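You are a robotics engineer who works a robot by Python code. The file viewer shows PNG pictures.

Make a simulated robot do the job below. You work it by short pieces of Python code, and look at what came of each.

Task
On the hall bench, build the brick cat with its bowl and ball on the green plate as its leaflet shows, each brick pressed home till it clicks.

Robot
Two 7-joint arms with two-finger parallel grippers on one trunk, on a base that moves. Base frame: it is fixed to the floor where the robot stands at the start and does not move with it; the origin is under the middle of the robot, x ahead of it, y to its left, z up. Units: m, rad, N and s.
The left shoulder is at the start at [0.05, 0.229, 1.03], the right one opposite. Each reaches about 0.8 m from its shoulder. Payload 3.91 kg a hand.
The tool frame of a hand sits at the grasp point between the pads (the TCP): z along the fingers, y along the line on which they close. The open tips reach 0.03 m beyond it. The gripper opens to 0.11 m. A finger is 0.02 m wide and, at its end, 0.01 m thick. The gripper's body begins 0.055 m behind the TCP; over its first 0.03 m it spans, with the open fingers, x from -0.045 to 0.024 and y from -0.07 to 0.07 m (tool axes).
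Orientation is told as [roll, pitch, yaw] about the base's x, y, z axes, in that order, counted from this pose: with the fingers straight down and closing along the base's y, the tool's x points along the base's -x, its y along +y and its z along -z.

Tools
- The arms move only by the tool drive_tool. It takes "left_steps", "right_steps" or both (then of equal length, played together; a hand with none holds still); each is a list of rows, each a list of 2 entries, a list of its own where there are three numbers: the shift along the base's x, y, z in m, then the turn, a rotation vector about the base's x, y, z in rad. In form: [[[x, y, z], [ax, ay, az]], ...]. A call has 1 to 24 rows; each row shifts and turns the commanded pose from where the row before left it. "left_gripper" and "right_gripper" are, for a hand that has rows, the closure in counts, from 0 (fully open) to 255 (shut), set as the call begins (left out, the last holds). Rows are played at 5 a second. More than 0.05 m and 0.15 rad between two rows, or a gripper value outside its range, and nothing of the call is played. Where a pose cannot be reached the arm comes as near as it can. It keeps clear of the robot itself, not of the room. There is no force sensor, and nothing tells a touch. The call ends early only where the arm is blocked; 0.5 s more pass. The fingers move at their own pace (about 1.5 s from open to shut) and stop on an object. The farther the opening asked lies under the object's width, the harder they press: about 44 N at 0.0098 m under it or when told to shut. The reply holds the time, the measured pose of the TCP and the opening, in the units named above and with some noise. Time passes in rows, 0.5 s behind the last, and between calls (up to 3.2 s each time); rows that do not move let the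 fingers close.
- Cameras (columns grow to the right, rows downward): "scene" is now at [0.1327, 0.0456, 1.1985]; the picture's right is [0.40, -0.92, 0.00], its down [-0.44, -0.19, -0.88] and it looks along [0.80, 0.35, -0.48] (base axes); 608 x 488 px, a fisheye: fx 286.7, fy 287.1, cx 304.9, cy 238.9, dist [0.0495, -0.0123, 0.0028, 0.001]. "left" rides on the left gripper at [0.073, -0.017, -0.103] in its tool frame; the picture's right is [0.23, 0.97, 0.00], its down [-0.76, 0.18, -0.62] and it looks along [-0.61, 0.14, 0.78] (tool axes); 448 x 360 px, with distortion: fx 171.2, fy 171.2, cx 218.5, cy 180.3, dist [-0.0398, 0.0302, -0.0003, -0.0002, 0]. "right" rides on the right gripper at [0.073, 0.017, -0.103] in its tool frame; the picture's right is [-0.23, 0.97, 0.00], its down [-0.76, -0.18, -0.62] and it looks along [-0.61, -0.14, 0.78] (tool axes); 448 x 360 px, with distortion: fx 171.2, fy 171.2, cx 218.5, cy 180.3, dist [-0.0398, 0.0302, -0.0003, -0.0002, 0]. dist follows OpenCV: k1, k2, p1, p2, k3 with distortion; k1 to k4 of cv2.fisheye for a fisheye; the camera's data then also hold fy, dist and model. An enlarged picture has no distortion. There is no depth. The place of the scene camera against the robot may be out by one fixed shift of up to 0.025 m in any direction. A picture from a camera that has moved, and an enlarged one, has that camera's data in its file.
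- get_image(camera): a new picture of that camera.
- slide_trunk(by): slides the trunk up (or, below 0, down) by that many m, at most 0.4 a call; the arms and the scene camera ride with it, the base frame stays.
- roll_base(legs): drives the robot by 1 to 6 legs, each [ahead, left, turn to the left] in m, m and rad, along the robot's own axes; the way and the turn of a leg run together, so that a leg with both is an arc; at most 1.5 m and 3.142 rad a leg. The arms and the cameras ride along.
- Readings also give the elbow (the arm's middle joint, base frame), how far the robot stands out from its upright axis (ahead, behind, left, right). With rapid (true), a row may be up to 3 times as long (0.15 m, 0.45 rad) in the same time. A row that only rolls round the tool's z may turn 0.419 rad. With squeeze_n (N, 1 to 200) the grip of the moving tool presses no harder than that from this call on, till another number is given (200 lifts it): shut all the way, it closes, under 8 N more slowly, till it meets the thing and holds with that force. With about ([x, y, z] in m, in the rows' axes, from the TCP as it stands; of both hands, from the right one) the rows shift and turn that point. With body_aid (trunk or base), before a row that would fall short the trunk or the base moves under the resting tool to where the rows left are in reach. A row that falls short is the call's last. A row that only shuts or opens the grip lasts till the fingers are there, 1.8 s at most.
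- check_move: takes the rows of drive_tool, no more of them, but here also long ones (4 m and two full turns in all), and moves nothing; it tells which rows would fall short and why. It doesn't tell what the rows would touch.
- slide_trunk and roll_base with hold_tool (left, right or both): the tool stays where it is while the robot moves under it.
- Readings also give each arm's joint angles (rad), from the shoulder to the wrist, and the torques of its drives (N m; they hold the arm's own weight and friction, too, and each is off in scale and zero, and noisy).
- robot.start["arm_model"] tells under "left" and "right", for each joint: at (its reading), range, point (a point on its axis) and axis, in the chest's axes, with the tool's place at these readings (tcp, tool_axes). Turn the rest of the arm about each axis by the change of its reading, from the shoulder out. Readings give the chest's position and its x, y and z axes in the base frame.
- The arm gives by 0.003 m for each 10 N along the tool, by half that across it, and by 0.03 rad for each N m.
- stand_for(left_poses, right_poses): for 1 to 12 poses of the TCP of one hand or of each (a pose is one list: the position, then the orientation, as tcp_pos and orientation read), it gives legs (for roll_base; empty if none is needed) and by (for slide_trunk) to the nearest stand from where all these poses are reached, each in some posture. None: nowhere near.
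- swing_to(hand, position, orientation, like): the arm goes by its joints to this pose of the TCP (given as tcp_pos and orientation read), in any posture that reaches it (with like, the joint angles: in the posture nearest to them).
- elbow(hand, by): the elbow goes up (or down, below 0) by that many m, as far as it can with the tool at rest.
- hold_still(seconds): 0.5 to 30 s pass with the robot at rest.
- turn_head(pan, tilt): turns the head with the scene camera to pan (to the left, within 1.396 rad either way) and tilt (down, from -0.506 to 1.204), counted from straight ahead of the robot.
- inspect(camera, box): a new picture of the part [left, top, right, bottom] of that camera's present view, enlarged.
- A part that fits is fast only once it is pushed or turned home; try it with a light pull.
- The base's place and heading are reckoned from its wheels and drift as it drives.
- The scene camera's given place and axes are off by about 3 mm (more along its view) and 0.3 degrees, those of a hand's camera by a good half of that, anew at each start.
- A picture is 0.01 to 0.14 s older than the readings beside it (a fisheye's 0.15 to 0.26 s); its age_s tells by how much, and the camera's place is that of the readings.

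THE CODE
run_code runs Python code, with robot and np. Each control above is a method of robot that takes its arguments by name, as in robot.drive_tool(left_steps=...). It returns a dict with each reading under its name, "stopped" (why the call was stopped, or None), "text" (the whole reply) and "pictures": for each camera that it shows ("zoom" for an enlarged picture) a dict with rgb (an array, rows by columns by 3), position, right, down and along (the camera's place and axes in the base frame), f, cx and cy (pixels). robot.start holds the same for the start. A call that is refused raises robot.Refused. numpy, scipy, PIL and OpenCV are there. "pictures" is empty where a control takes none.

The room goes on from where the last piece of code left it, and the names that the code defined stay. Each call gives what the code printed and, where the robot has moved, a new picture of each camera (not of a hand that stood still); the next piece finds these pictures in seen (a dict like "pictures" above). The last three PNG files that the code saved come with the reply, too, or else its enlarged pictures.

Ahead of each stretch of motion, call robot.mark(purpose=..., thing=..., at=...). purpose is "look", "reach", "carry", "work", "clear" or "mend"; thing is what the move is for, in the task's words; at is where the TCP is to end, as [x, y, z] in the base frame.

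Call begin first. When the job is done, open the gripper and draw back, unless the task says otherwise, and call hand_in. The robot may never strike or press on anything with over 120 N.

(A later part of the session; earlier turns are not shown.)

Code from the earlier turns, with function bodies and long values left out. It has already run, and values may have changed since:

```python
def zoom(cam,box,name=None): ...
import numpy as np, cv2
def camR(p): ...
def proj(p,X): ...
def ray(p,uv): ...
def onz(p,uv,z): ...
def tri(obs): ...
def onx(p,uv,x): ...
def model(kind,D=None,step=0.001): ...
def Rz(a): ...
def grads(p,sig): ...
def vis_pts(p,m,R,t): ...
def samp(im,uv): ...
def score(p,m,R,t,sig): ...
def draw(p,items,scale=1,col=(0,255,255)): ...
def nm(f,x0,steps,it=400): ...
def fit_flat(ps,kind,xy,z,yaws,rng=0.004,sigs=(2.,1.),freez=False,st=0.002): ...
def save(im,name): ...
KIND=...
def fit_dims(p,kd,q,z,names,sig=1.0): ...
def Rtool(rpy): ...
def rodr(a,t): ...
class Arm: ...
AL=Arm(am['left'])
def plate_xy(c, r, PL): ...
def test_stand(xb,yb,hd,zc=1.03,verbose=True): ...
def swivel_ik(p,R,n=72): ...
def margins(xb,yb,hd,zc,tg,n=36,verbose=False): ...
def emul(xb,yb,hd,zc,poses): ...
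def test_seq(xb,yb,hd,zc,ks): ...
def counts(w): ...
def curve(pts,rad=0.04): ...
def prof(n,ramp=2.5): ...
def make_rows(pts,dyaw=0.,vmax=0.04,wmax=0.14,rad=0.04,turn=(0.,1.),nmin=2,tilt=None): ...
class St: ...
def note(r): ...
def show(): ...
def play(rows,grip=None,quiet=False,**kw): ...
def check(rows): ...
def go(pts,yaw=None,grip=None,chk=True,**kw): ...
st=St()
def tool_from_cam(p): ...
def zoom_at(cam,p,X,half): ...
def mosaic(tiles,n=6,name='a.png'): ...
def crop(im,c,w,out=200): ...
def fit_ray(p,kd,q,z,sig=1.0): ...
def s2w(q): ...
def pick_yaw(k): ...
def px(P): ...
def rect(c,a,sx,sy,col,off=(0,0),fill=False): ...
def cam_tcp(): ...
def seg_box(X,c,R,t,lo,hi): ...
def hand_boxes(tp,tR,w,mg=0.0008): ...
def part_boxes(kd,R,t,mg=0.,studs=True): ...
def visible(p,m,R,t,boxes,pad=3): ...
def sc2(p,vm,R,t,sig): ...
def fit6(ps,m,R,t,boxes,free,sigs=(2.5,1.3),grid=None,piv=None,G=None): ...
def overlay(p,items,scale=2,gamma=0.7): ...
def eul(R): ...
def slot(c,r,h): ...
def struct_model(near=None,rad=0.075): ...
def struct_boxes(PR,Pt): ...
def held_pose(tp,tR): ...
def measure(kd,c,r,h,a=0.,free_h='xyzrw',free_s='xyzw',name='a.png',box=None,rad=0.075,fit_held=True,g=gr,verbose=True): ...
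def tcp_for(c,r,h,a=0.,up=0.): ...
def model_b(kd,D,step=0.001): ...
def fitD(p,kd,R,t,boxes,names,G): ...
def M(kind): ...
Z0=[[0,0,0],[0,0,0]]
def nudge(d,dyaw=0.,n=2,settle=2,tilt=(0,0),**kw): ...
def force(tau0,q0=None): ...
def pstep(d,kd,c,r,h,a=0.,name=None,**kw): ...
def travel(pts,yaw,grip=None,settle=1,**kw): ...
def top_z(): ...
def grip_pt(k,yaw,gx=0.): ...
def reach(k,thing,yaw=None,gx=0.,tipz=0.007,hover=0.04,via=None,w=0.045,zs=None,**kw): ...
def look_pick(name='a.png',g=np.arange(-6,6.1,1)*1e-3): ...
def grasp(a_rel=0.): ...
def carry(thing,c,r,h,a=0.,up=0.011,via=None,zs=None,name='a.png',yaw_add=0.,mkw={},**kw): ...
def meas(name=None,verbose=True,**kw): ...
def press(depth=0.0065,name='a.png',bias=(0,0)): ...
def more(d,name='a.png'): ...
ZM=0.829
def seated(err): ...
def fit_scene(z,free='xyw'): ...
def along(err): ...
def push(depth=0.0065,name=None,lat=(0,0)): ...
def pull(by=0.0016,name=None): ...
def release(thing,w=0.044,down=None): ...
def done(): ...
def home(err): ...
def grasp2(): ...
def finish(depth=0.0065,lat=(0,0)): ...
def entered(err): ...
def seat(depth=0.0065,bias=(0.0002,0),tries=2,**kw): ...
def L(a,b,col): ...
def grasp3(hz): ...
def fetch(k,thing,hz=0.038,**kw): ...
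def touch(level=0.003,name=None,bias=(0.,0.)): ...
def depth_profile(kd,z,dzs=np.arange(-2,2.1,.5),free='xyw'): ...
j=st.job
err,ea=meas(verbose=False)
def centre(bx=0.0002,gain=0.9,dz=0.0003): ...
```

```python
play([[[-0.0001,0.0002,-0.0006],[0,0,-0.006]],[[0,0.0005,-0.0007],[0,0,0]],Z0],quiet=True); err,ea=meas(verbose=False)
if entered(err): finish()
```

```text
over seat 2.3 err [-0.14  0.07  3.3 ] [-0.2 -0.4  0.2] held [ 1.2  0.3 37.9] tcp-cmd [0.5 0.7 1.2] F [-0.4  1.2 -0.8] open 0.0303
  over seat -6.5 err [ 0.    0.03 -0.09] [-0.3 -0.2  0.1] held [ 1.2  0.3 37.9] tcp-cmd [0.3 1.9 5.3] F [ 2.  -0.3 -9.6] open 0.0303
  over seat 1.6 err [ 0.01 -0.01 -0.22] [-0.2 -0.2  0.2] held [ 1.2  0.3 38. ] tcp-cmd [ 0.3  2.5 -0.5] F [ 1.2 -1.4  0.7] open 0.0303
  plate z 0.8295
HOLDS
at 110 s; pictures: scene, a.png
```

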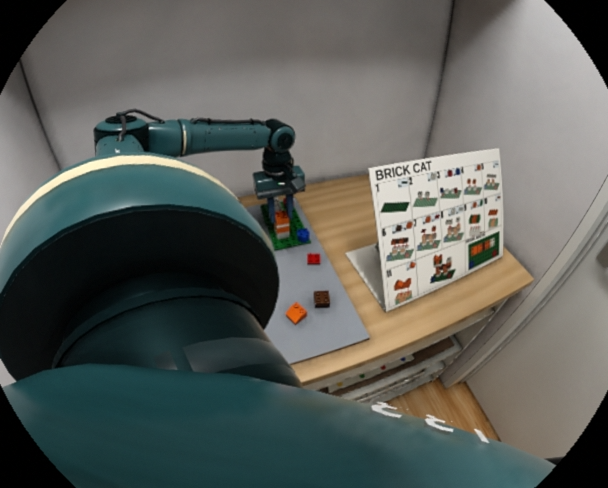

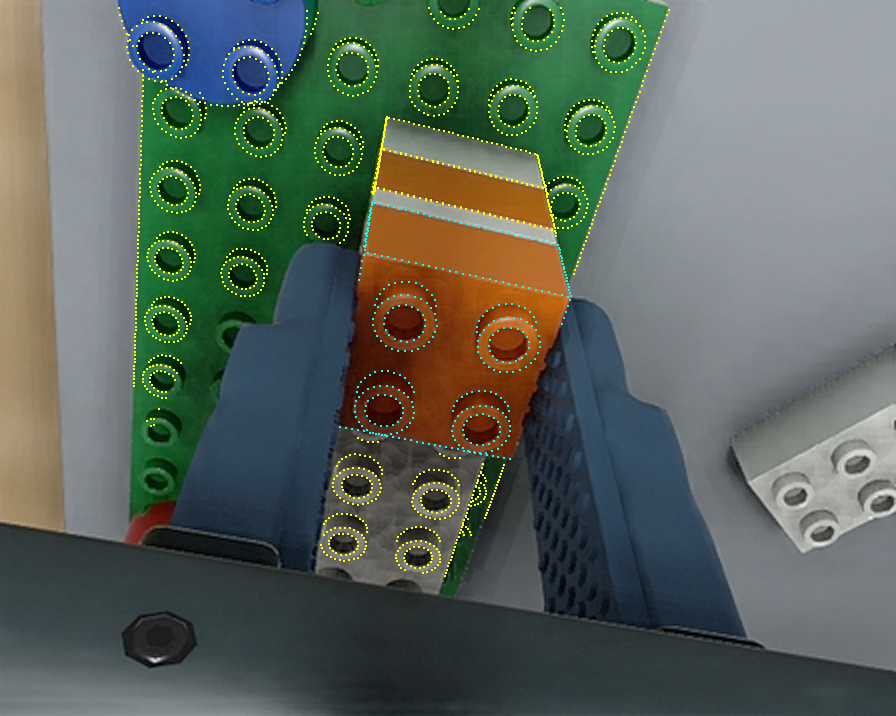

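```python
lib11=r'''
def prof(n,up=3.,down=6.):
    i=np.arange(n)+.5; v=np.minimum(1,np.minimum(i/up,(n-i)/down)); return np.r_[0,np.cumsum(v)]/v.sum()
def carry(thing,c,r,h,a=0.,up=0.011,dx=0.,via=None,zs=None,name='a.png',yaw_add=0.,mkw={},**kw):
    j=st.job; kd=KIND[j['k']]; m=dict(free_s='xyzrpw',rad=0.1); m.update(mkw); j.update(c=c,r=r,h=h,a=a,kd=kd,mkw=m,dx=dx)
    T,yaw=tcp_for(c,r,h,a,up); yaw+=yaw_add
    robot.mark(purpose='carry',thing=thing,at=[float(x) for x in T-[0,0,up]])
    T=T+st.PR@[dx,0,0]
    zs=zs or max(top_z()+st.ht[2]+0.018,T[2]+0.025)
    z1=max(ZM+0.024+0.022+st.ht[2],zs-0.012 if np.linalg.norm(T[:2]-st.cp[:2])>0.25 else zs)
    pts=[[st.cp[0],st.cp[1],z1]]+(via or [])+[[T[0],T[1],zs],T]
    travel(np.array(pts)-st.off,yaw,rad=0.025,turn=kw.pop('turn',(.12,.8)),settle=2,vmax=0.045,**kw)
    return meas(name=name)
def entered(err): return along(err)<0.0039 and abs(err[1])<0.0004 and abs(err[0])<0.0006 and err[2]<0.0039
def centre(bx=0.0001,dz=0.):
    e=st.err; d=np.array([bx-e[0],-e[1]]); d*=1+0.0003/max(np.linalg.norm(d),3e-4); w=-st.ea[2] if abs(st.ea[2])>0.006 else 0.
    j=st.job; lev=st.cp[2]-j['z0']; dn=0.0024-lev
    play([[[float(d[0]*.6),float(d[1]*.6),0.0007],[0,0,float(w)]],[[float(d[0]*.4),float(d[1]*.4),float(dn-0.0007)],[0,0,0]],Z0],quiet=True); return meas(verbose=False)
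def seat(depth=0.0065,bias=(0.0001,0),tries=1,**kw):
    err,ea=touch(level=0.0026,bias=bias,**kw)
    for i in range(tries):
        if entered(err): break
        err,ea=centre(bias[0])
    if not entered(err): print('NOT ENTERED'); return False
    return finish(depth)
'''
open('lib11.py','w').write(lib11); exec(lib11)
done(); release('orange 2x2 brick (body, front)')
fetch('B2','brown 2x2 brick (body, second)')
carry('brown 2x2 brick onto the body, second place',4.5,1.5,.0512,dx=0.003)
```

```text
plate [0.9161 0.137  0.829 ] 1.55
t 114.2 cmd [0.6433 0.1148 0.9063] -12.93 | meas-cmd mm [0.4 0.7 0.2] rpy [  0.11  -0.11 -12.61] open 44.2 q [ 0.24  1.33 -0.52  2.24  1.22 -1.5   1.77] stop None
B2 shift mm [ 0.2 -0.2] deg 0.3 s 0.73 free z [-0.2 -0.1  0.1] | d [ -1.    1.  -40.9] dyaw -0.02 tcp-cmd [1.4 1.2 0.6] rp [ 0.13 -0.14]
t 115.8 cmd [0.6423 0.1159 0.8664] -12.95 | meas-cmd mm [1.1 2.2 0.8] rpy [  0.11  -0.11 -12.61] open 30.3 q [ 0.18  1.28 -0.57  2.18  1.12 -1.44  1.75] stop None
 held [ 1.02  0.18 37.19] [-0.08  0.18 -0.12] s 0.67 mat z 0.8298
t 118.9 cmd [0.9035 0.1501 0.9287] 1.66 | meas-cmd mm [ 0.3  2.1 -0.8] rpy [-0.06  0.06  1.66] open 30.3 q [ 0.26  1.46 -0.39  1.41  1.48 -1.43  1.13] stop None
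tcp [0.9048 0.1527 0.9277] -cmd [ 1.31  2.55 -0.96] rpy [ 0.03 -0.1   1.92]
 held mm [ 0.6   0.3  37.77] rot [-0.    0.   -0.12] s 0.66 | struct shift [ 0.16 -0.34 -0.88] [ 0.15 -0.17 -0.03] s 0.74
 ERR (plate axes) mm [ 4.47  0.63 10.62] deg [-0.12  0.08  0.28]
at 119 s; pictures: scene, left, a.png
```

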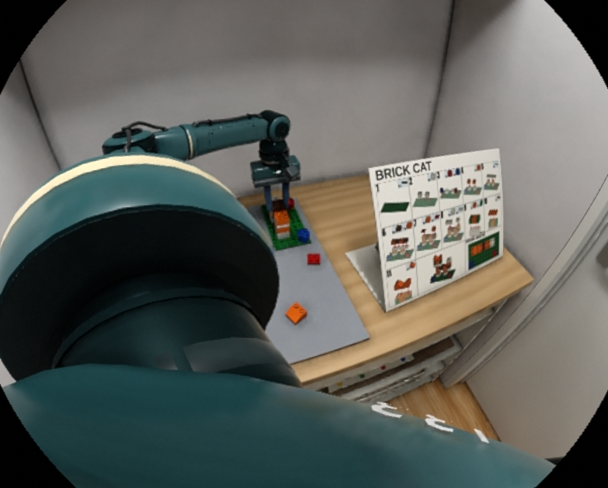

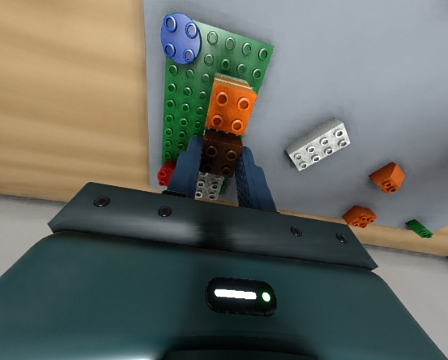

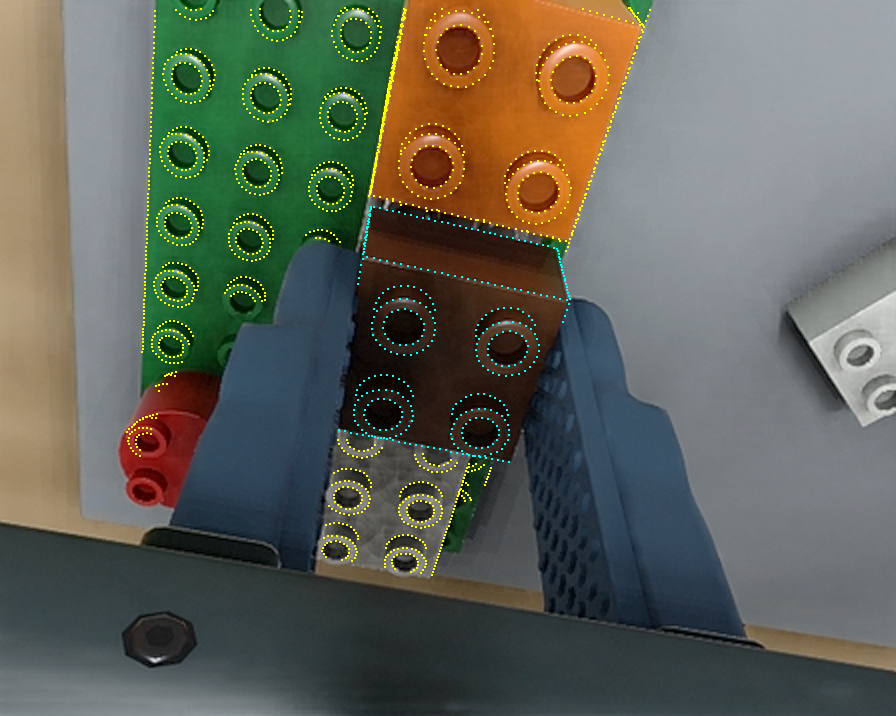

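```python
seat(bias=(-0.0002,0))
```

```text
over seat 2.6 err [0.43 0.07 3.01] [-0.1 -0.1 -0.1] held [ 0.4  0.3 38.1] tcp-cmd [1.7 1.  1. ] F [-0.2 -0.3 -0.5] open 0.0303
  over seat -6.5 err [-0.48 -0.12  0.81] [-0.2 -0.2 -0.1] held [ 1.2  0.2 36.8] tcp-cmd [0.7 1.7 7. ] F [ 0.6 -2.1 -9.6] open 0.0303
  over seat 1.6 err [-0.49 -0.12  0.86] [-0.2 -0.2 -0.1] held [ 1.2  0.2 36.8] tcp-cmd [ 0.4  0.7 -0.7] F [-0.3 -0.1  1.7] open 0.0303
  plate z 0.8303
HOLDS
at 122 s; pictures: scene, left, a.png
```

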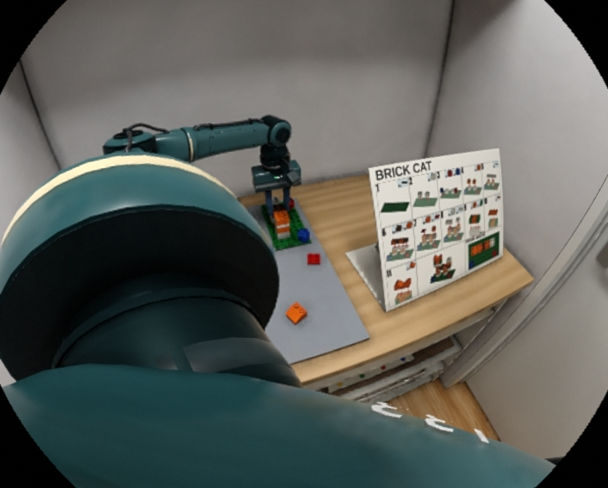

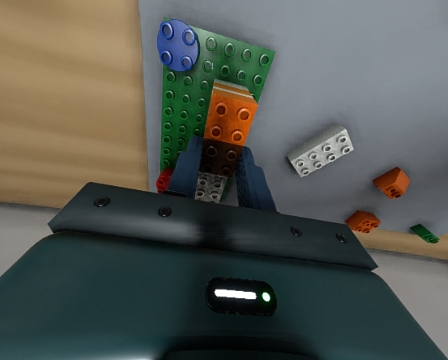

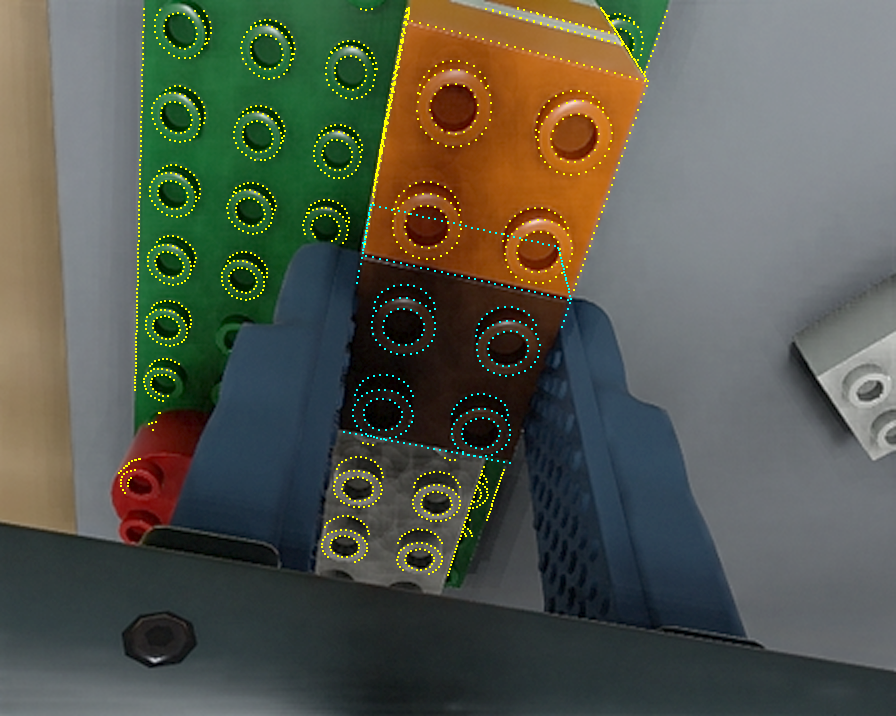

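```python
src=open('lib8.py').read()
src=src[src.index('def measure'):src.index('def tcp_for')].replace("HB+part_boxes(kd,R,t),fh","HB+part_boxes(kd,R,t)+struct_boxes(st.PR,st.Pt+st.dP),fh").replace("(M(kd),R,t,HB+part_boxes(kd,R,t),(0,255,255))","(M(kd),R,t,HB+part_boxes(kd,R,t)+struct_boxes(PR,Pt),(0,255,255))")
exec(src); st.dP=np.array([0,0,-0.001])
def seat(depth=0.0065,bias=(0.0001,0),tries=1,**kw):
    st.job['mkw']['free_h']='xyw'
    err,ea=touch(level=0.0026,bias=bias,**kw)
    for i in range(tries):
        if entered(err): break
        err,ea=centre(bias[0])
    if not entered(err): print('NOT ENTERED'); return False
    return finish(depth)
st.off=np.array([0.0007,0.0022,-0.0003])
done(); release('brown 2x2 brick (body, second)')
fetch('O3','orange 2x2 brick (body, third)')
carry('orange 2x2 brick onto the body, third place',6.5,1.5,.0512,dx=0.0025)
```

```text
plate [0.9155 0.136  0.829 ] 1.41
t 126.1 cmd [0.8299 0.4846 0.9063] 46.22 | meas-cmd mm [ 0.2  0.9 -0.2] rpy [ 0.17 -0.06 46.18] open 44.5 q [ 0.58  2.23 -1.8   1.75  2.32 -0.56  1.05] stop None
O3 shift mm [-0.2 -0.9] deg -0.0 s 0.81 free z [ 0.3  0.6 -1.6] | d [ -1.3  -0.  -40.8] dyaw 0.01 tcp-cmd [1.8 1.3 0.5] rp [ 0.21 -0.24]
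t 127.9 cmd [0.8286 0.4846 0.8664] 46.23 | meas-cmd mm [ 0.8  0.8 -0. ] rpy [ 0.17 -0.06 46.18] open 30.4 q [ 0.62  2.13 -1.88  1.7   2.31 -0.48  1.05] stop None
 held [ 0.05  0.3  38.44] [-0.14  0.23 -0.27] s 0.77 mat z 0.8288
t 131.4 cmd [0.933  0.15   0.9299] 1.68 | meas-cmd mm [ 1.9  0.7 -0.3] rpy [0.17 0.   1.6 ] open 30.4 q [ 0.36  1.33 -0.32  1.24  1.34 -1.55  1.01] stop None
tcp [0.9345 0.151  0.9317] -cmd [1.5  1.05 1.73] rpy [0.28 0.   1.65]
 held mm [-0.13  0.42 38.63] rot [-0.    0.   -0.42] s 0.71 | struct shift [ 0.08 -0.13  1.03] [ 0.01 -0.   -0.16] s 0.71
 ERR (plate axes) mm [ 3.38 -0.72 11.82] deg [ 0.27  0.01 -0.02]
at 131 s; pictures: scene, left, a.png
```

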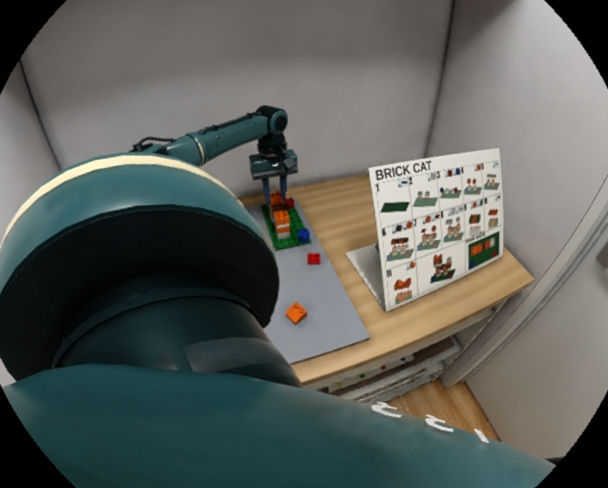

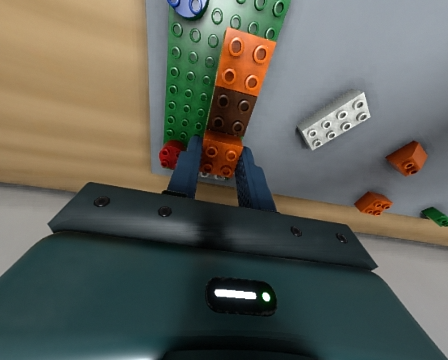

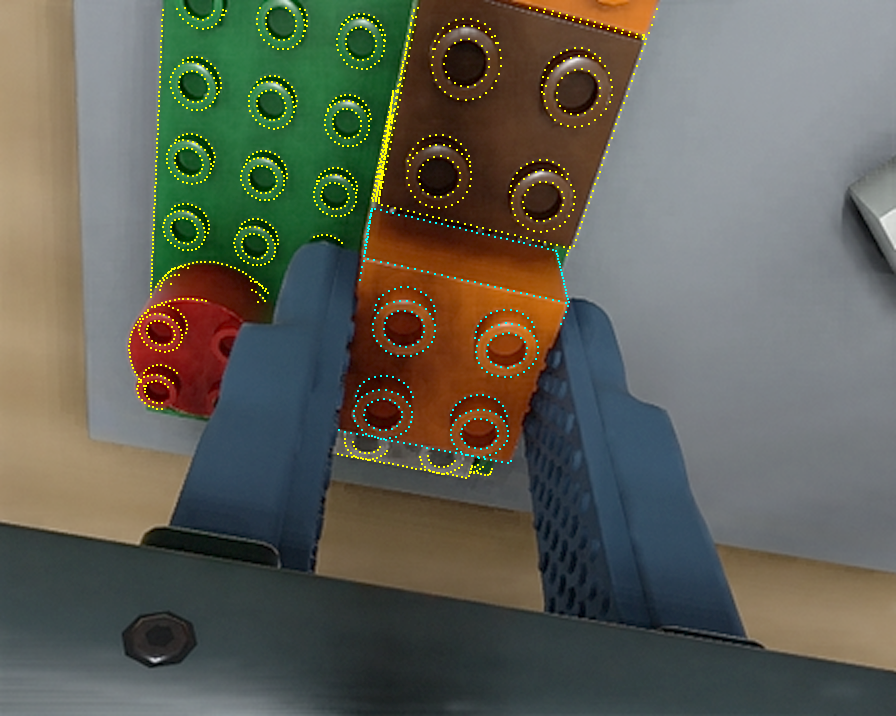

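```python
seat(bias=(-0.0002,0))
```

```text
over seat 2.6 err [0.76 0.22 2.13] [-0.1 -0.1 -0.1] held [-0.1  0.4 38.6] tcp-cmd [1.5 1.4 0.7] F [-1.7  0.5  0.2] open 0.0304
  over seat 2.4 err [0.65 0.23 2.53] [ 0.  -0.1 -0.1] held [-0.2  0.4 38.6] tcp-cmd [1.7 1.6 1.1] F [-1.4  0.8  1. ] open 0.0304
NOT ENTERED
at 133 s; pictures: scene, left, 534_zoom.png, 537_zoom.png, 538_zoom.png
```

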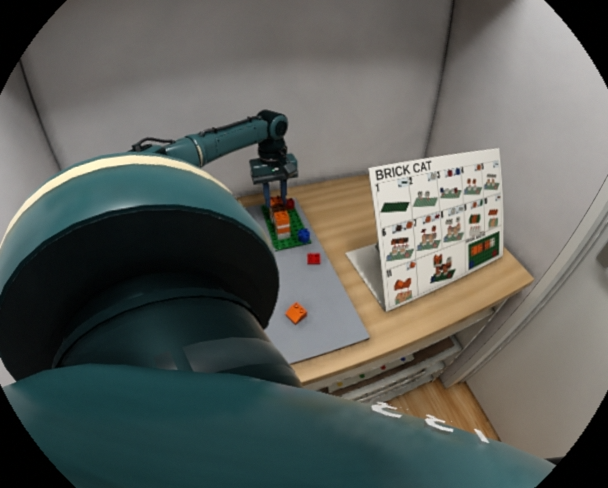

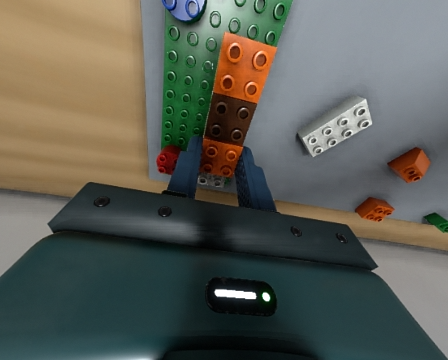

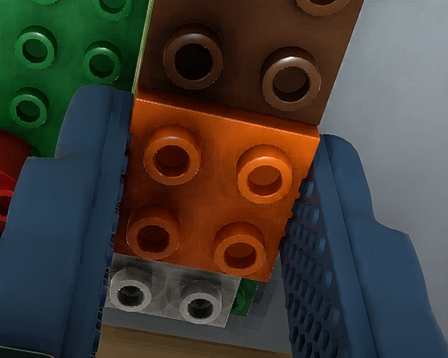

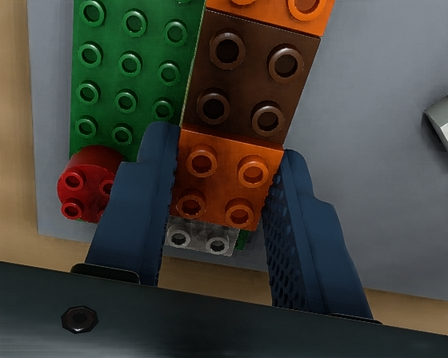

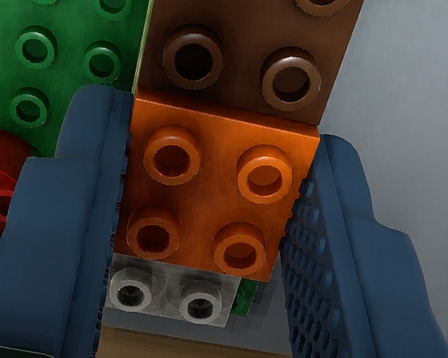

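```python
def entered(err): return along(err)<0.0039 and abs(err[1]-0.25*err[0])<0.00035 and abs(err[0])<0.001 and err[2]<0.0039
def home(err): return abs(along(err))<0.0008 and abs(err[1]-0.25*err[0])<0.0004 and abs(err[0])<0.0011
finish(lat=(0.0006,0))
```

```text
over seat -6.5 err [ 0.93  0.33 -1.89] [-0.5 -0.2 -0.1] held [-0.2  0.4 38.6] tcp-cmd [1.1 1.9 6.2] F [ 1.5 -1.1 -9.2] open 0.0304
  over seat 1.6 err [ 0.64  0.2  -0.88] [ 0.  -0.2 -0.1] held [-0.2  0.4 38.6] tcp-cmd [ 0.4  1.3 -0. ] F [0.6 0.3 1.6] open 0.0304
  plate z 0.8307
HOLDS
at 135 s; pictures: scene, a.png
```

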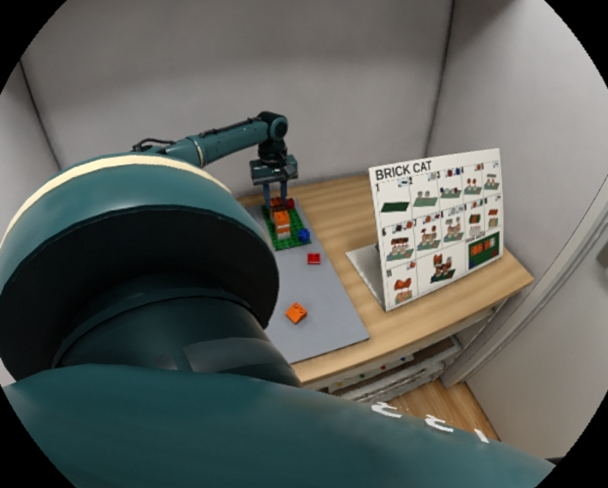

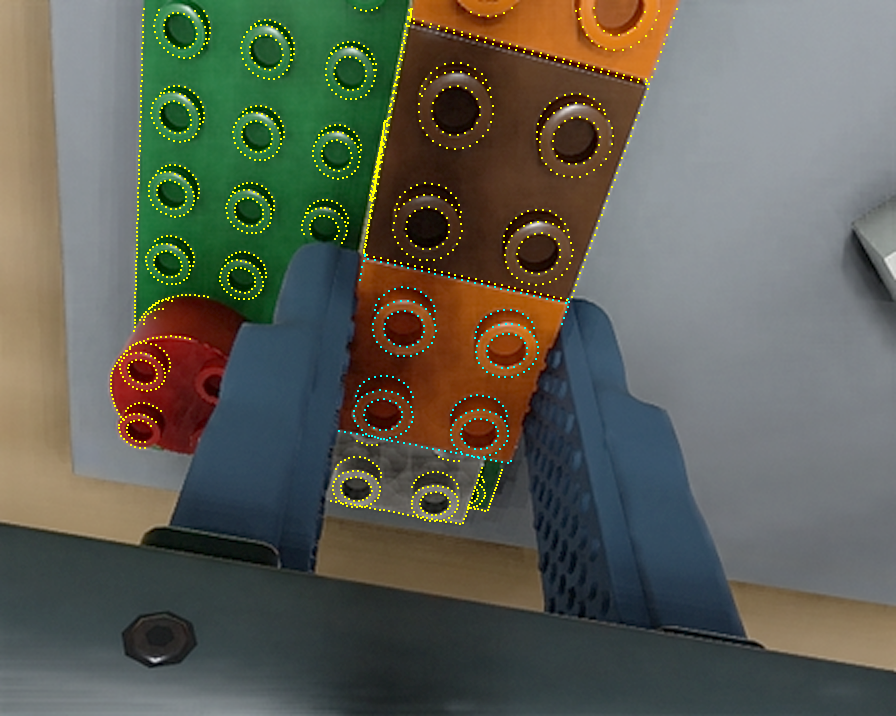

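```python
done(); release('orange 2x2 brick (body, third)')
fetch('B1','brown 2x2 brick (body, rear)')
carry('brown 2x2 brick onto the body, rear end',8.5,1.5,.0512,dx=0.0025)
```

```text
plate [0.914  0.1357 0.829 ] 1.30
t 139.4 cmd [0.8262 0.5497 0.9063] -3.00 | meas-cmd mm [-0.9  1.3 -0.1] rpy [-0.06  0.23 -2.81] open 44.4 q [ 0.84  2.3  -2.    1.63  2.27 -0.67  0.03] stop None
B1 shift mm [-0.3  0.9] deg -0.4 s 0.75 free z [ 0.2  0.1 -0.5] | d [ -1.3   0.6 -41.6] dyaw -0.68 tcp-cmd [1.6 2.5 1.3] rp [0.07 0.15]
t 141.2 cmd [0.825  0.5503 0.8664] -3.68 | meas-cmd mm [0.4 0.9 0.1] rpy [ 0.06  0.17 -3.84] open 30.1 q [ 0.89  2.21 -2.11  1.58  2.3  -0.58 -0.  ] stop None
 held [-0.63  0.38 38.49] [-0.02  0.    0.12] s 0.74 mat z 0.8283
t 145.1 cmd [0.9628 0.1503 0.93  ] 1.19 | meas-cmd mm [0.2 1.1 1.4] rpy [ 0.17 -0.06  1.03] open 30.1 q [ 0.51  1.23 -0.31  1.07  1.2  -1.62  0.86] stop None
tcp [0.9629 0.1519 0.9307] -cmd [0.16 1.63 0.74] rpy [ 0.13 -0.16  1.08]
 held mm [-0.36  0.3  38.03] rot [-0.    0.    0.08] s 0.73 | struct shift [-0.86 -0.12 -0.64] [ 0.06 -0.12 -0.13] s 0.75
 ERR (plate axes) mm [ 2.67 -0.43 13.15] deg [ 0.07 -0.04 -0.01]
at 145 s; pictures: scene, left, a.png
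```

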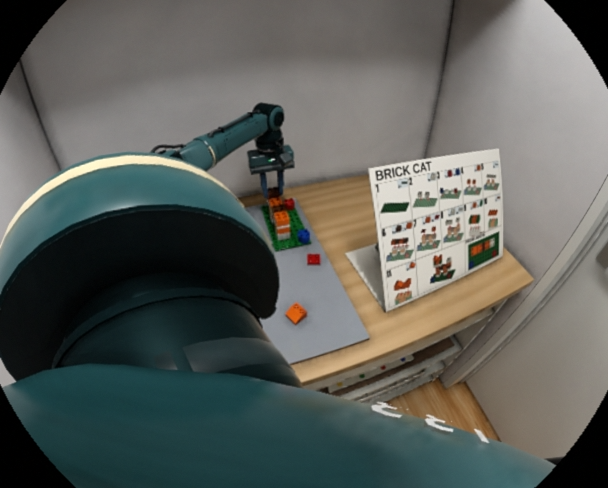

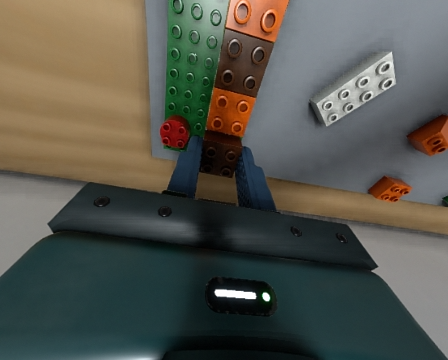

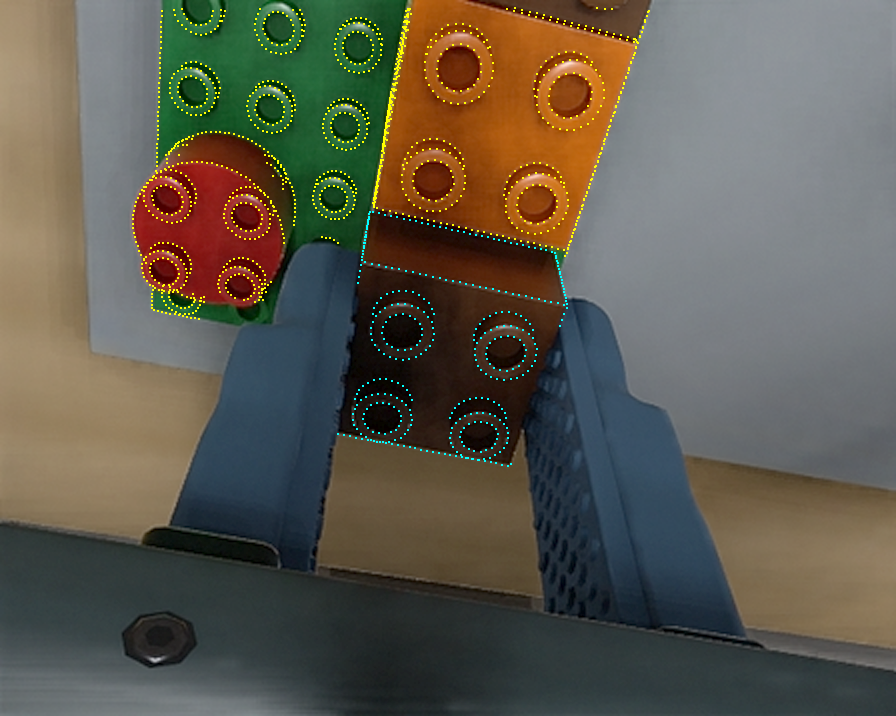

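```python
seat(depth=0.0055,bias=(0.0,0))
```

```text
over seat 2.6 err [0.07 0.17 3.29] [-0.1 -0.2  0.1] held [-0.4  0.3 38. ] tcp-cmd [0.6 1.5 1.9] F [ 1.2  0.1 -2.9] open 0.0301
  over seat -5.5 err [ 0.49  0.21 -1.1 ] [-0.5 -0.1  0. ] held [-0.4  0.3 38. ] tcp-cmd [0.  1.7 6. ] F [  1.6  -0.8 -10.1] open 0.0301
  over seat 1.6 err [ 0.23  0.15 -0.19] [-0.1 -0.   0.1] held [-0.4  0.3 38. ] tcp-cmd [-0.   1.3 -0.9] F [ 0.7 -0.2  0.2] open 0.0301
  plate z 0.8285
HOLDS
at 148 s; pictures: scene, left, a.png
```

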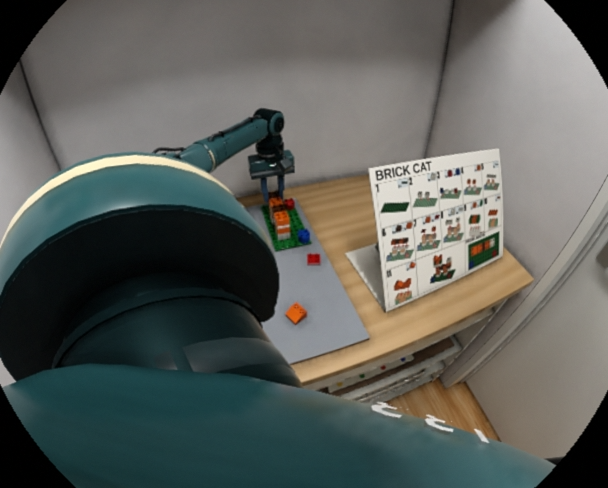

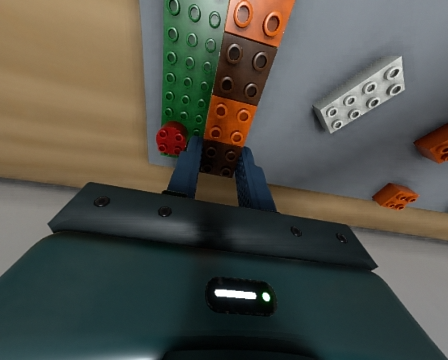

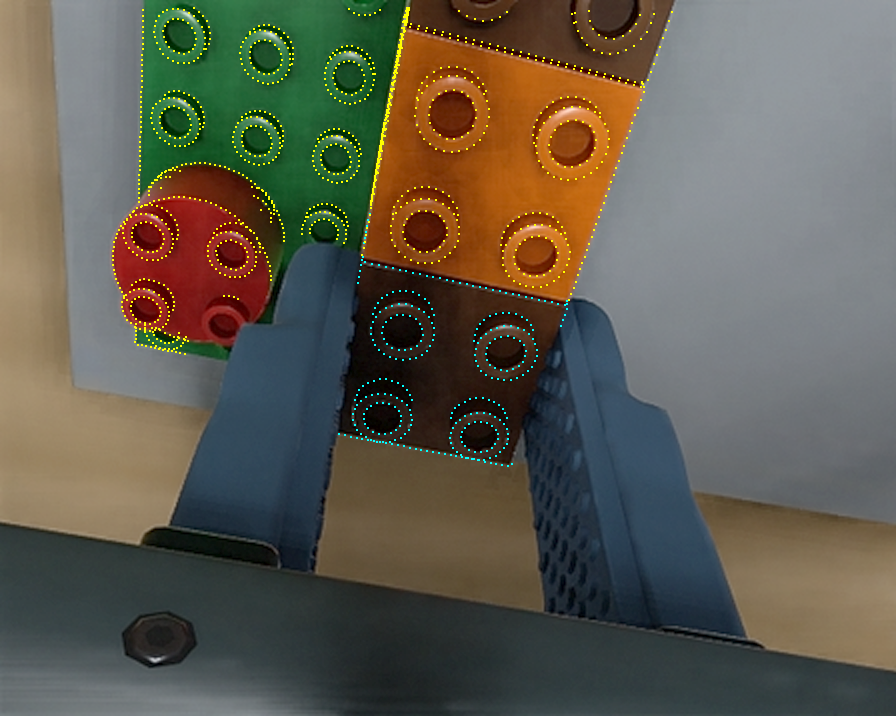

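```python
nudge([0,0,0.0013],n=1,settle=1,quiet=True); err,ea=meas(verbose=False); print(st.mPt,home(err),eul(st.mPR))
```

```text
over seat 2.9 err [-0.06  0.12  0.42] [ 0.  -0.2  0.2] held [-0.4  0.3 38. ] tcp-cmd [-0.9  1.7  0. ] F [0.2 0.7 1.1] open 0.0301
[0.9121 0.1364 0.8303] True [ 0.3023 -0.0002  1.009 ]
at 149 s; pictures: scene, 580_zoom.png, 581_zoom.png
```

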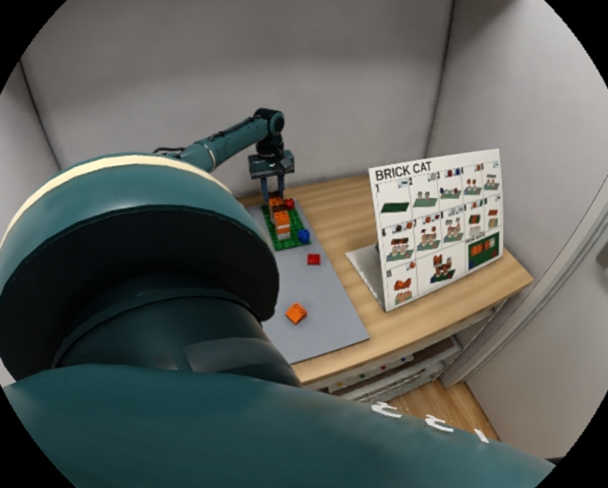

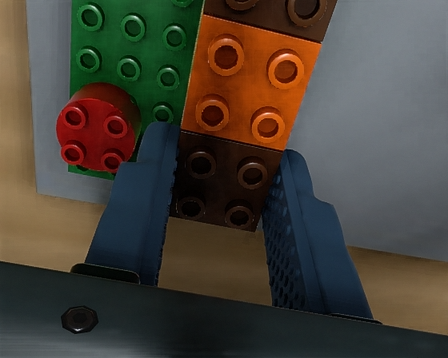

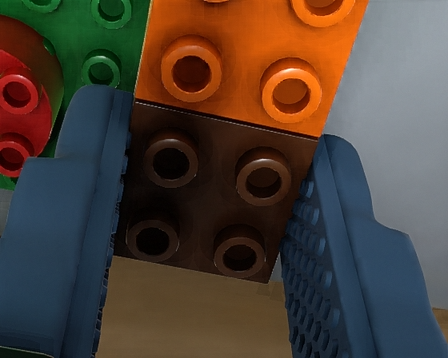

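```python
pull.__defaults__=(0.002,None)
done(); st.Pt[:2]=[0.9125,0.1362]; release('brown 2x2 brick (body, rear)',down=0.0018)
fetch('O4','orange 2x2 brick (tail)')
carry('orange 2x2 brick onto the rear brown brick (tail)',8.5,1.5,.0704)
```

```text
plate [0.9129 0.1359 0.829 ] 1.16
t 152.9 cmd [0.9949 0.4275 0.9063] -1.42 | meas-cmd mm [0.2 1.7 0.7] rpy [ 0.    0.06 -1.43] open 44.5 q [ 0.35  1.8  -1.36  0.96  2.47 -0.99  0.09] stop None
O4 shift mm [-1.1  1.2] deg -0.3 s 0.81 free z [ 0.3  0.1 -0.9] | d [ -1.4   1.5 -41.4] dyaw -0.23 tcp-cmd [1.  1.8 1.1] rp [ 0.02 -0.04]
t 154.7 cmd [0.9934 0.4291 0.8664] -1.65 | meas-cmd mm [ 0.7  1.2 -0.3] rpy [ 0.    0.06 -1.43] open 30.3 q [ 0.35  1.71 -1.42  0.89  2.51 -0.94  0.06] stop None
 held [-0.26  0.28 39.2 ] [-0.06 -0.03 -0.35] s 0.73 mat z 0.8292
t 157.8 cmd [0.9592 0.1507 0.9499] 1.51 | meas-cmd mm [-0.6  1.3  1.1] rpy [0.11 0.   1.38] open 30.3 q [-0.82  1.9   0.22  1.12  2.09 -1.14  0.85] stop None
tcp [0.9597 0.1524 0.9514] -cmd [0.47 1.77 1.49] rpy [ 0.01 -0.08  1.43]
 held mm [-0.04  0.31 38.92] rot [-0.   -0.   -0.29] s 0.75 | struct shift [ 1.52 -0.54  0.68] [ 0.11 -0.03 -0.06] s 0.75
 ERR (plate axes) mm [-1.9  0.2 12.4] deg [-0.1  -0.05  0.04]
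at 158 s; pictures: scene, left, a.png
```

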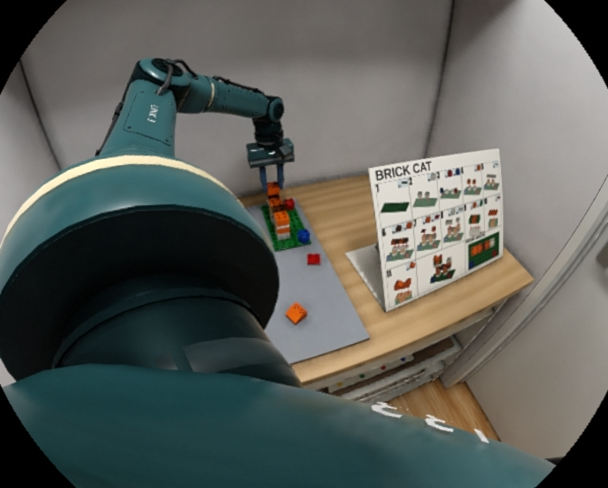

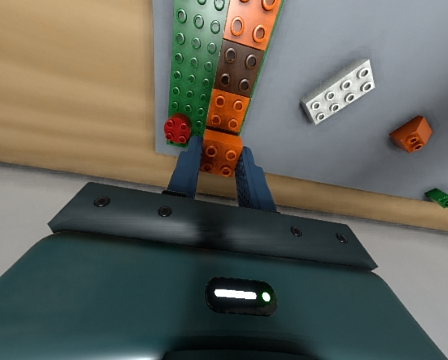

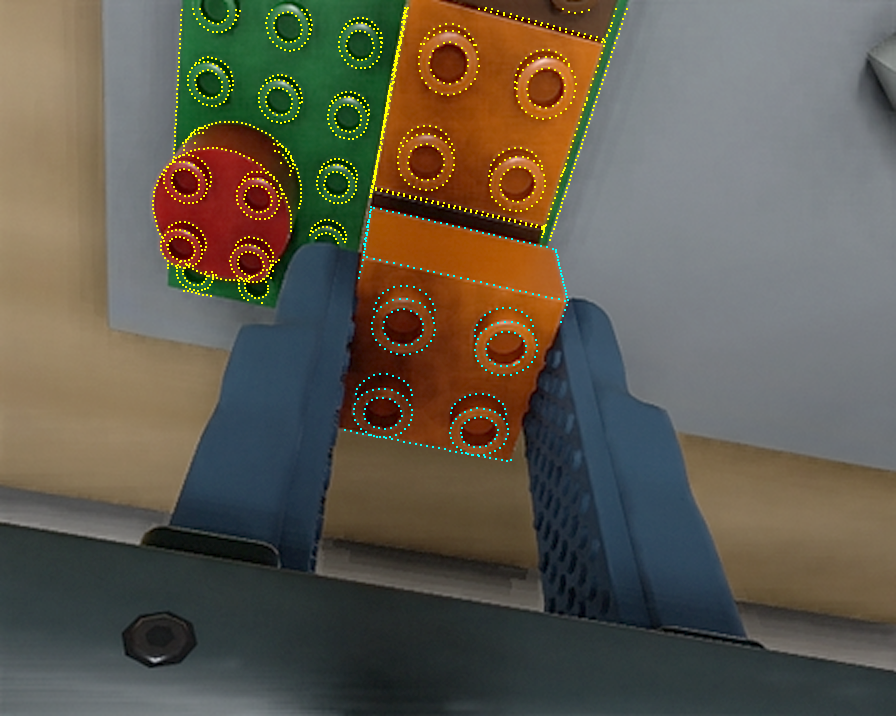

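```python
seat(depth=0.0055,bias=(0.0002,0))
```

```text
over seat 2.6 err [0.78 0.11 3.54] [-0.  -0.   0.1] held [-0.1  0.3 38.9] tcp-cmd [-0.4  1.8  2. ] F [-0.7  0.3 -0.9] open 0.0303
  over seat 2.4 err [0.68 0.2  3.73] [-0.  -0.   0.1] held [-0.1  0.3 38.9] tcp-cmd [0.4 2.  2.3] F [-0.4  1.1 -0.7] open 0.0303
NOT ENTERED
at 160 s; pictures: scene, left, 602_zoom.png, 605_zoom.png, 606_zoom.png
```

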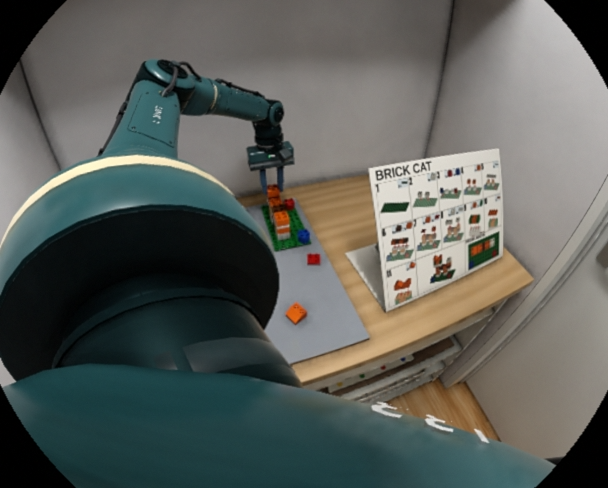

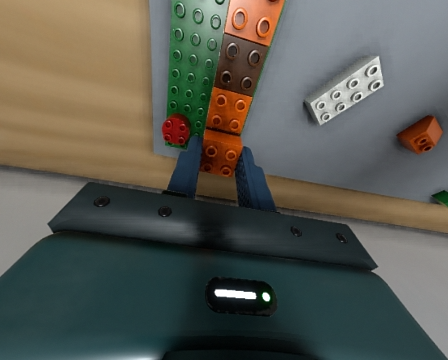

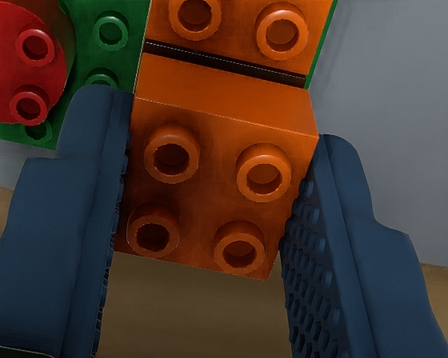

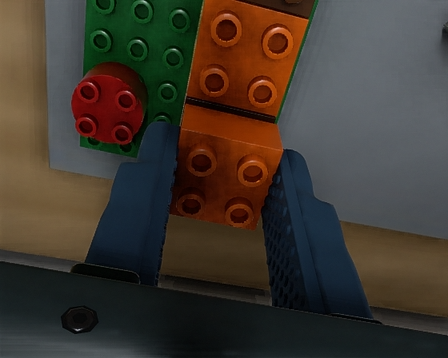

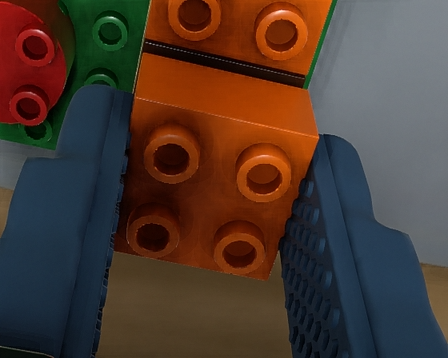

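```python
print(st.mPt)
robot.mark(purpose='mend',thing='ease the orange tail brick onto its studs',at=[float(x) for x in st.tp-st.err])
nudge([0,0,0.0022],n=1,settle=1,quiet=True); err,ea=meas(verbose=False); print(st.mPt)
```

```text
[0.9133 0.1364 0.8298]
  over seat 4.6 err [0.26 0.45 5.15] [-0.1 -0.   0.1] held [-0.1  0.3 38.9] tcp-cmd [0.5 3.2 1.4] F [ 0.3  0.4 -0.4] open 0.0303
[0.9141 0.1373 0.8295]
at 160 s; pictures: scene, 610_zoom.png, 611_zoom.png
```

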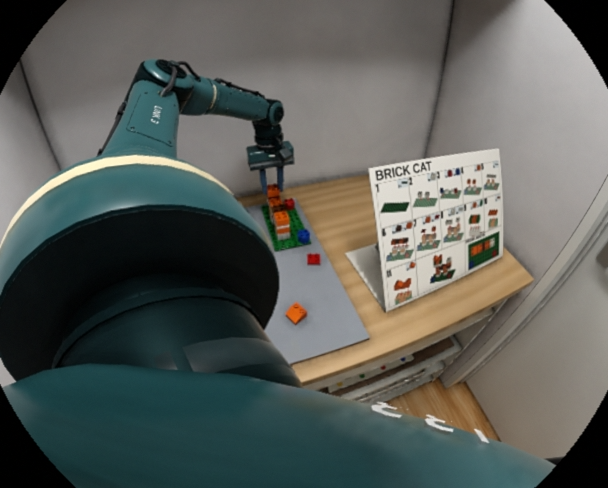

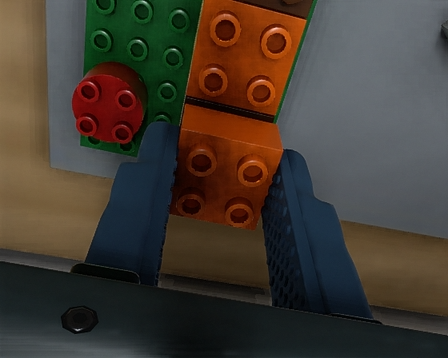

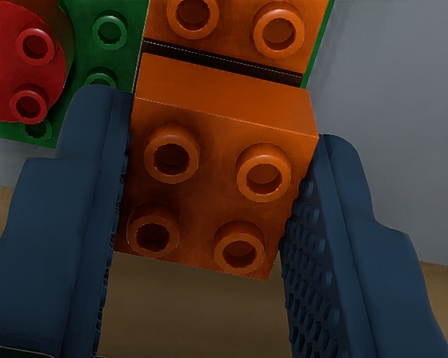

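```python
play([[[-0.0004,-0.0003,-0.0005],[0,0,0]],[[0,0,-0.0019],[0,0,0]],Z0],quiet=True); err,ea=meas(verbose=False)
if entered(err):
    robot.mark(purpose='work',thing='press home: orange 2x2 brick (tail)',at=[float(x) for x in st.tp-st.err]); finish(0.0055)
```

```text
over seat 2.2 err [-0.17 -0.82  3.81] [ 0.  -0.1 -0. ] held [-0.1  0.3 38.9] tcp-cmd [0.8 1.4 2.4] F [-0.3  2.  -2.4] open 0.0303
at 161 s; pictures: scene, 615_zoom.png, 616_zoom.png
```

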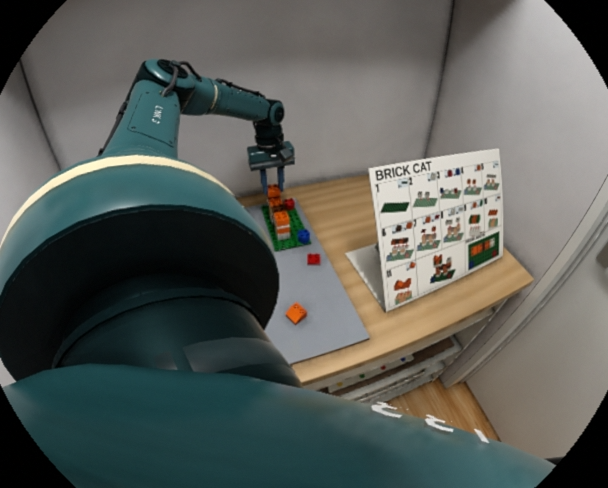

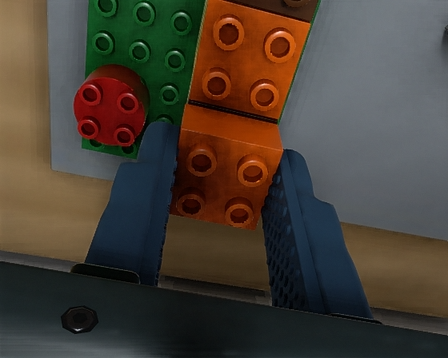

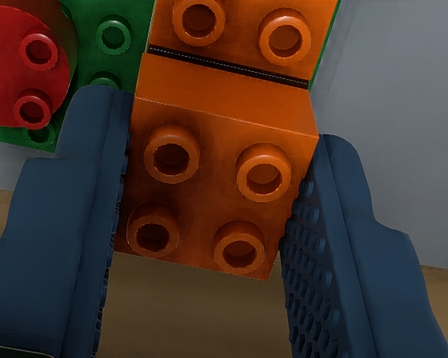

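```python
play([[[0.0001,0.0003,0.0009],[0,0,0]],[[0.0002,0.0005,0],[0,0,0]],[[0,0.0002,-0.0005],[0,0,0]],Z0],quiet=True); err,ea=meas(verbose=False)
if entered(err):
    robot.mark(purpose='work',thing='press home: orange 2x2 brick (tail)',at=[float(x) for x in st.tp-st.err]); finish(0.0055)
for l in st.log[-10:]: print(l['t'],l['cp'],((l['p']-l['cp'])*1e3).round(1),l['chest'],l['q'].round(3),((Rz(np.radians(-70))@AL.fk(l['q'])[0]+l['chest']-l['cp'])*1e3).round(1))
```

```text
over seat 2.6 err [0.39 0.11 2.73] [-0.1 -0.1  0. ] held [-0.1  0.3 38.9] tcp-cmd [0.7 2.2 1.2] F [ 0.6  0.5 -2.1] open 0.0303
  over seat -5.5 err [0.31 0.07 0.13] [0.1 0.  0.1] held [-0.1  0.3 38.9] tcp-cmd [0.4 1.5 5.7] F [ 0.6 -1.4 -9.3] open 0.0303
  over seat 2.0 err [ 0.39  0.05 -0.48] [-0.1  0.   0. ] held [-0.1  0.3 38.9] tcp-cmd [-0.3  2.2  0.4] F [-0.2  1.2  0.6] open 0.0303
  plate z 0.8301
HOLDS
153.9 [0.9934 0.4291 0.8664] [0.5 0.9 0.1] [0.2212 0.2984 1.1976] [ 0.351  1.714 -1.421  0.892  2.506 -0.941  0.059] [0.2 2.2 1.2]
154.7 [0.9934 0.4291 0.8664] [ 0.7  1.2 -0.3] [0.2212 0.2984 1.1976] [ 0.351  1.714 -1.422  0.89   2.508 -0.939  0.058] [1.  2.7 1.5]
157.8 [0.9592 0.1507 0.9499] [-0.6  1.3  1.1] [0.2205 0.2975 1.201 ] [-0.822  1.901  0.223  1.119  2.086 -1.141  0.852] [-1.6  1.8  1.6]
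158.9 [0.9613 0.1505 0.9401] [-1.   1.1  1.4] [0.2205 0.2974 1.201 ] [-0.88   1.909  0.246  1.093  2.112 -1.121  0.833] [-0.8  2.2  2.7]
159.6 [0.9605 0.1504 0.9399] [-0.3  1.2  1.7] [0.2205 0.2975 1.201 ] [-0.88   1.909  0.246  1.094  2.112 -1.121  0.834] [-0.2  2.4  2.8]
160.3 [0.9605 0.1504 0.9421] [-0.7  3.   0.9] [0.2205 0.2975 1.201 ] [-0.867  1.908  0.241  1.098  2.107 -1.126  0.838] [-0.4  2.1  3.1]
161.0 [0.9601 0.1501 0.9397] [0.2 0.6 2. ] [0.2202 0.2975 1.2011] [-0.881  1.911  0.246  1.096  2.112 -1.119  0.836] [-0.6  1.7  3. ]
161.9 [0.9604 0.1511 0.9401] [0.5 1.5 0.7] [0.2203 0.2975 1.2011] [-0.878  1.908  0.244  1.098  2.108 -1.117  0.836] [-0.5  1.7  2.1]
162.8 [0.9604 0.1511 0.932 ] [-0.3  1.   5.9] [0.2201 0.2981 1.1994] [-0.904  1.915  0.255  1.089  2.119 -1.108  0.833] [-0.2  0.8  5.1]
163.5 [0.9604 0.1511 0.9395] [-0.7  2.1  1. ] [0.2209 0.2963 1.2003] [-0.876  1.904  0.243  1.105  2.103 -1.114  0.841] [-1.1  1.   0.2]
at 164 s; pictures: scene, a.png
```

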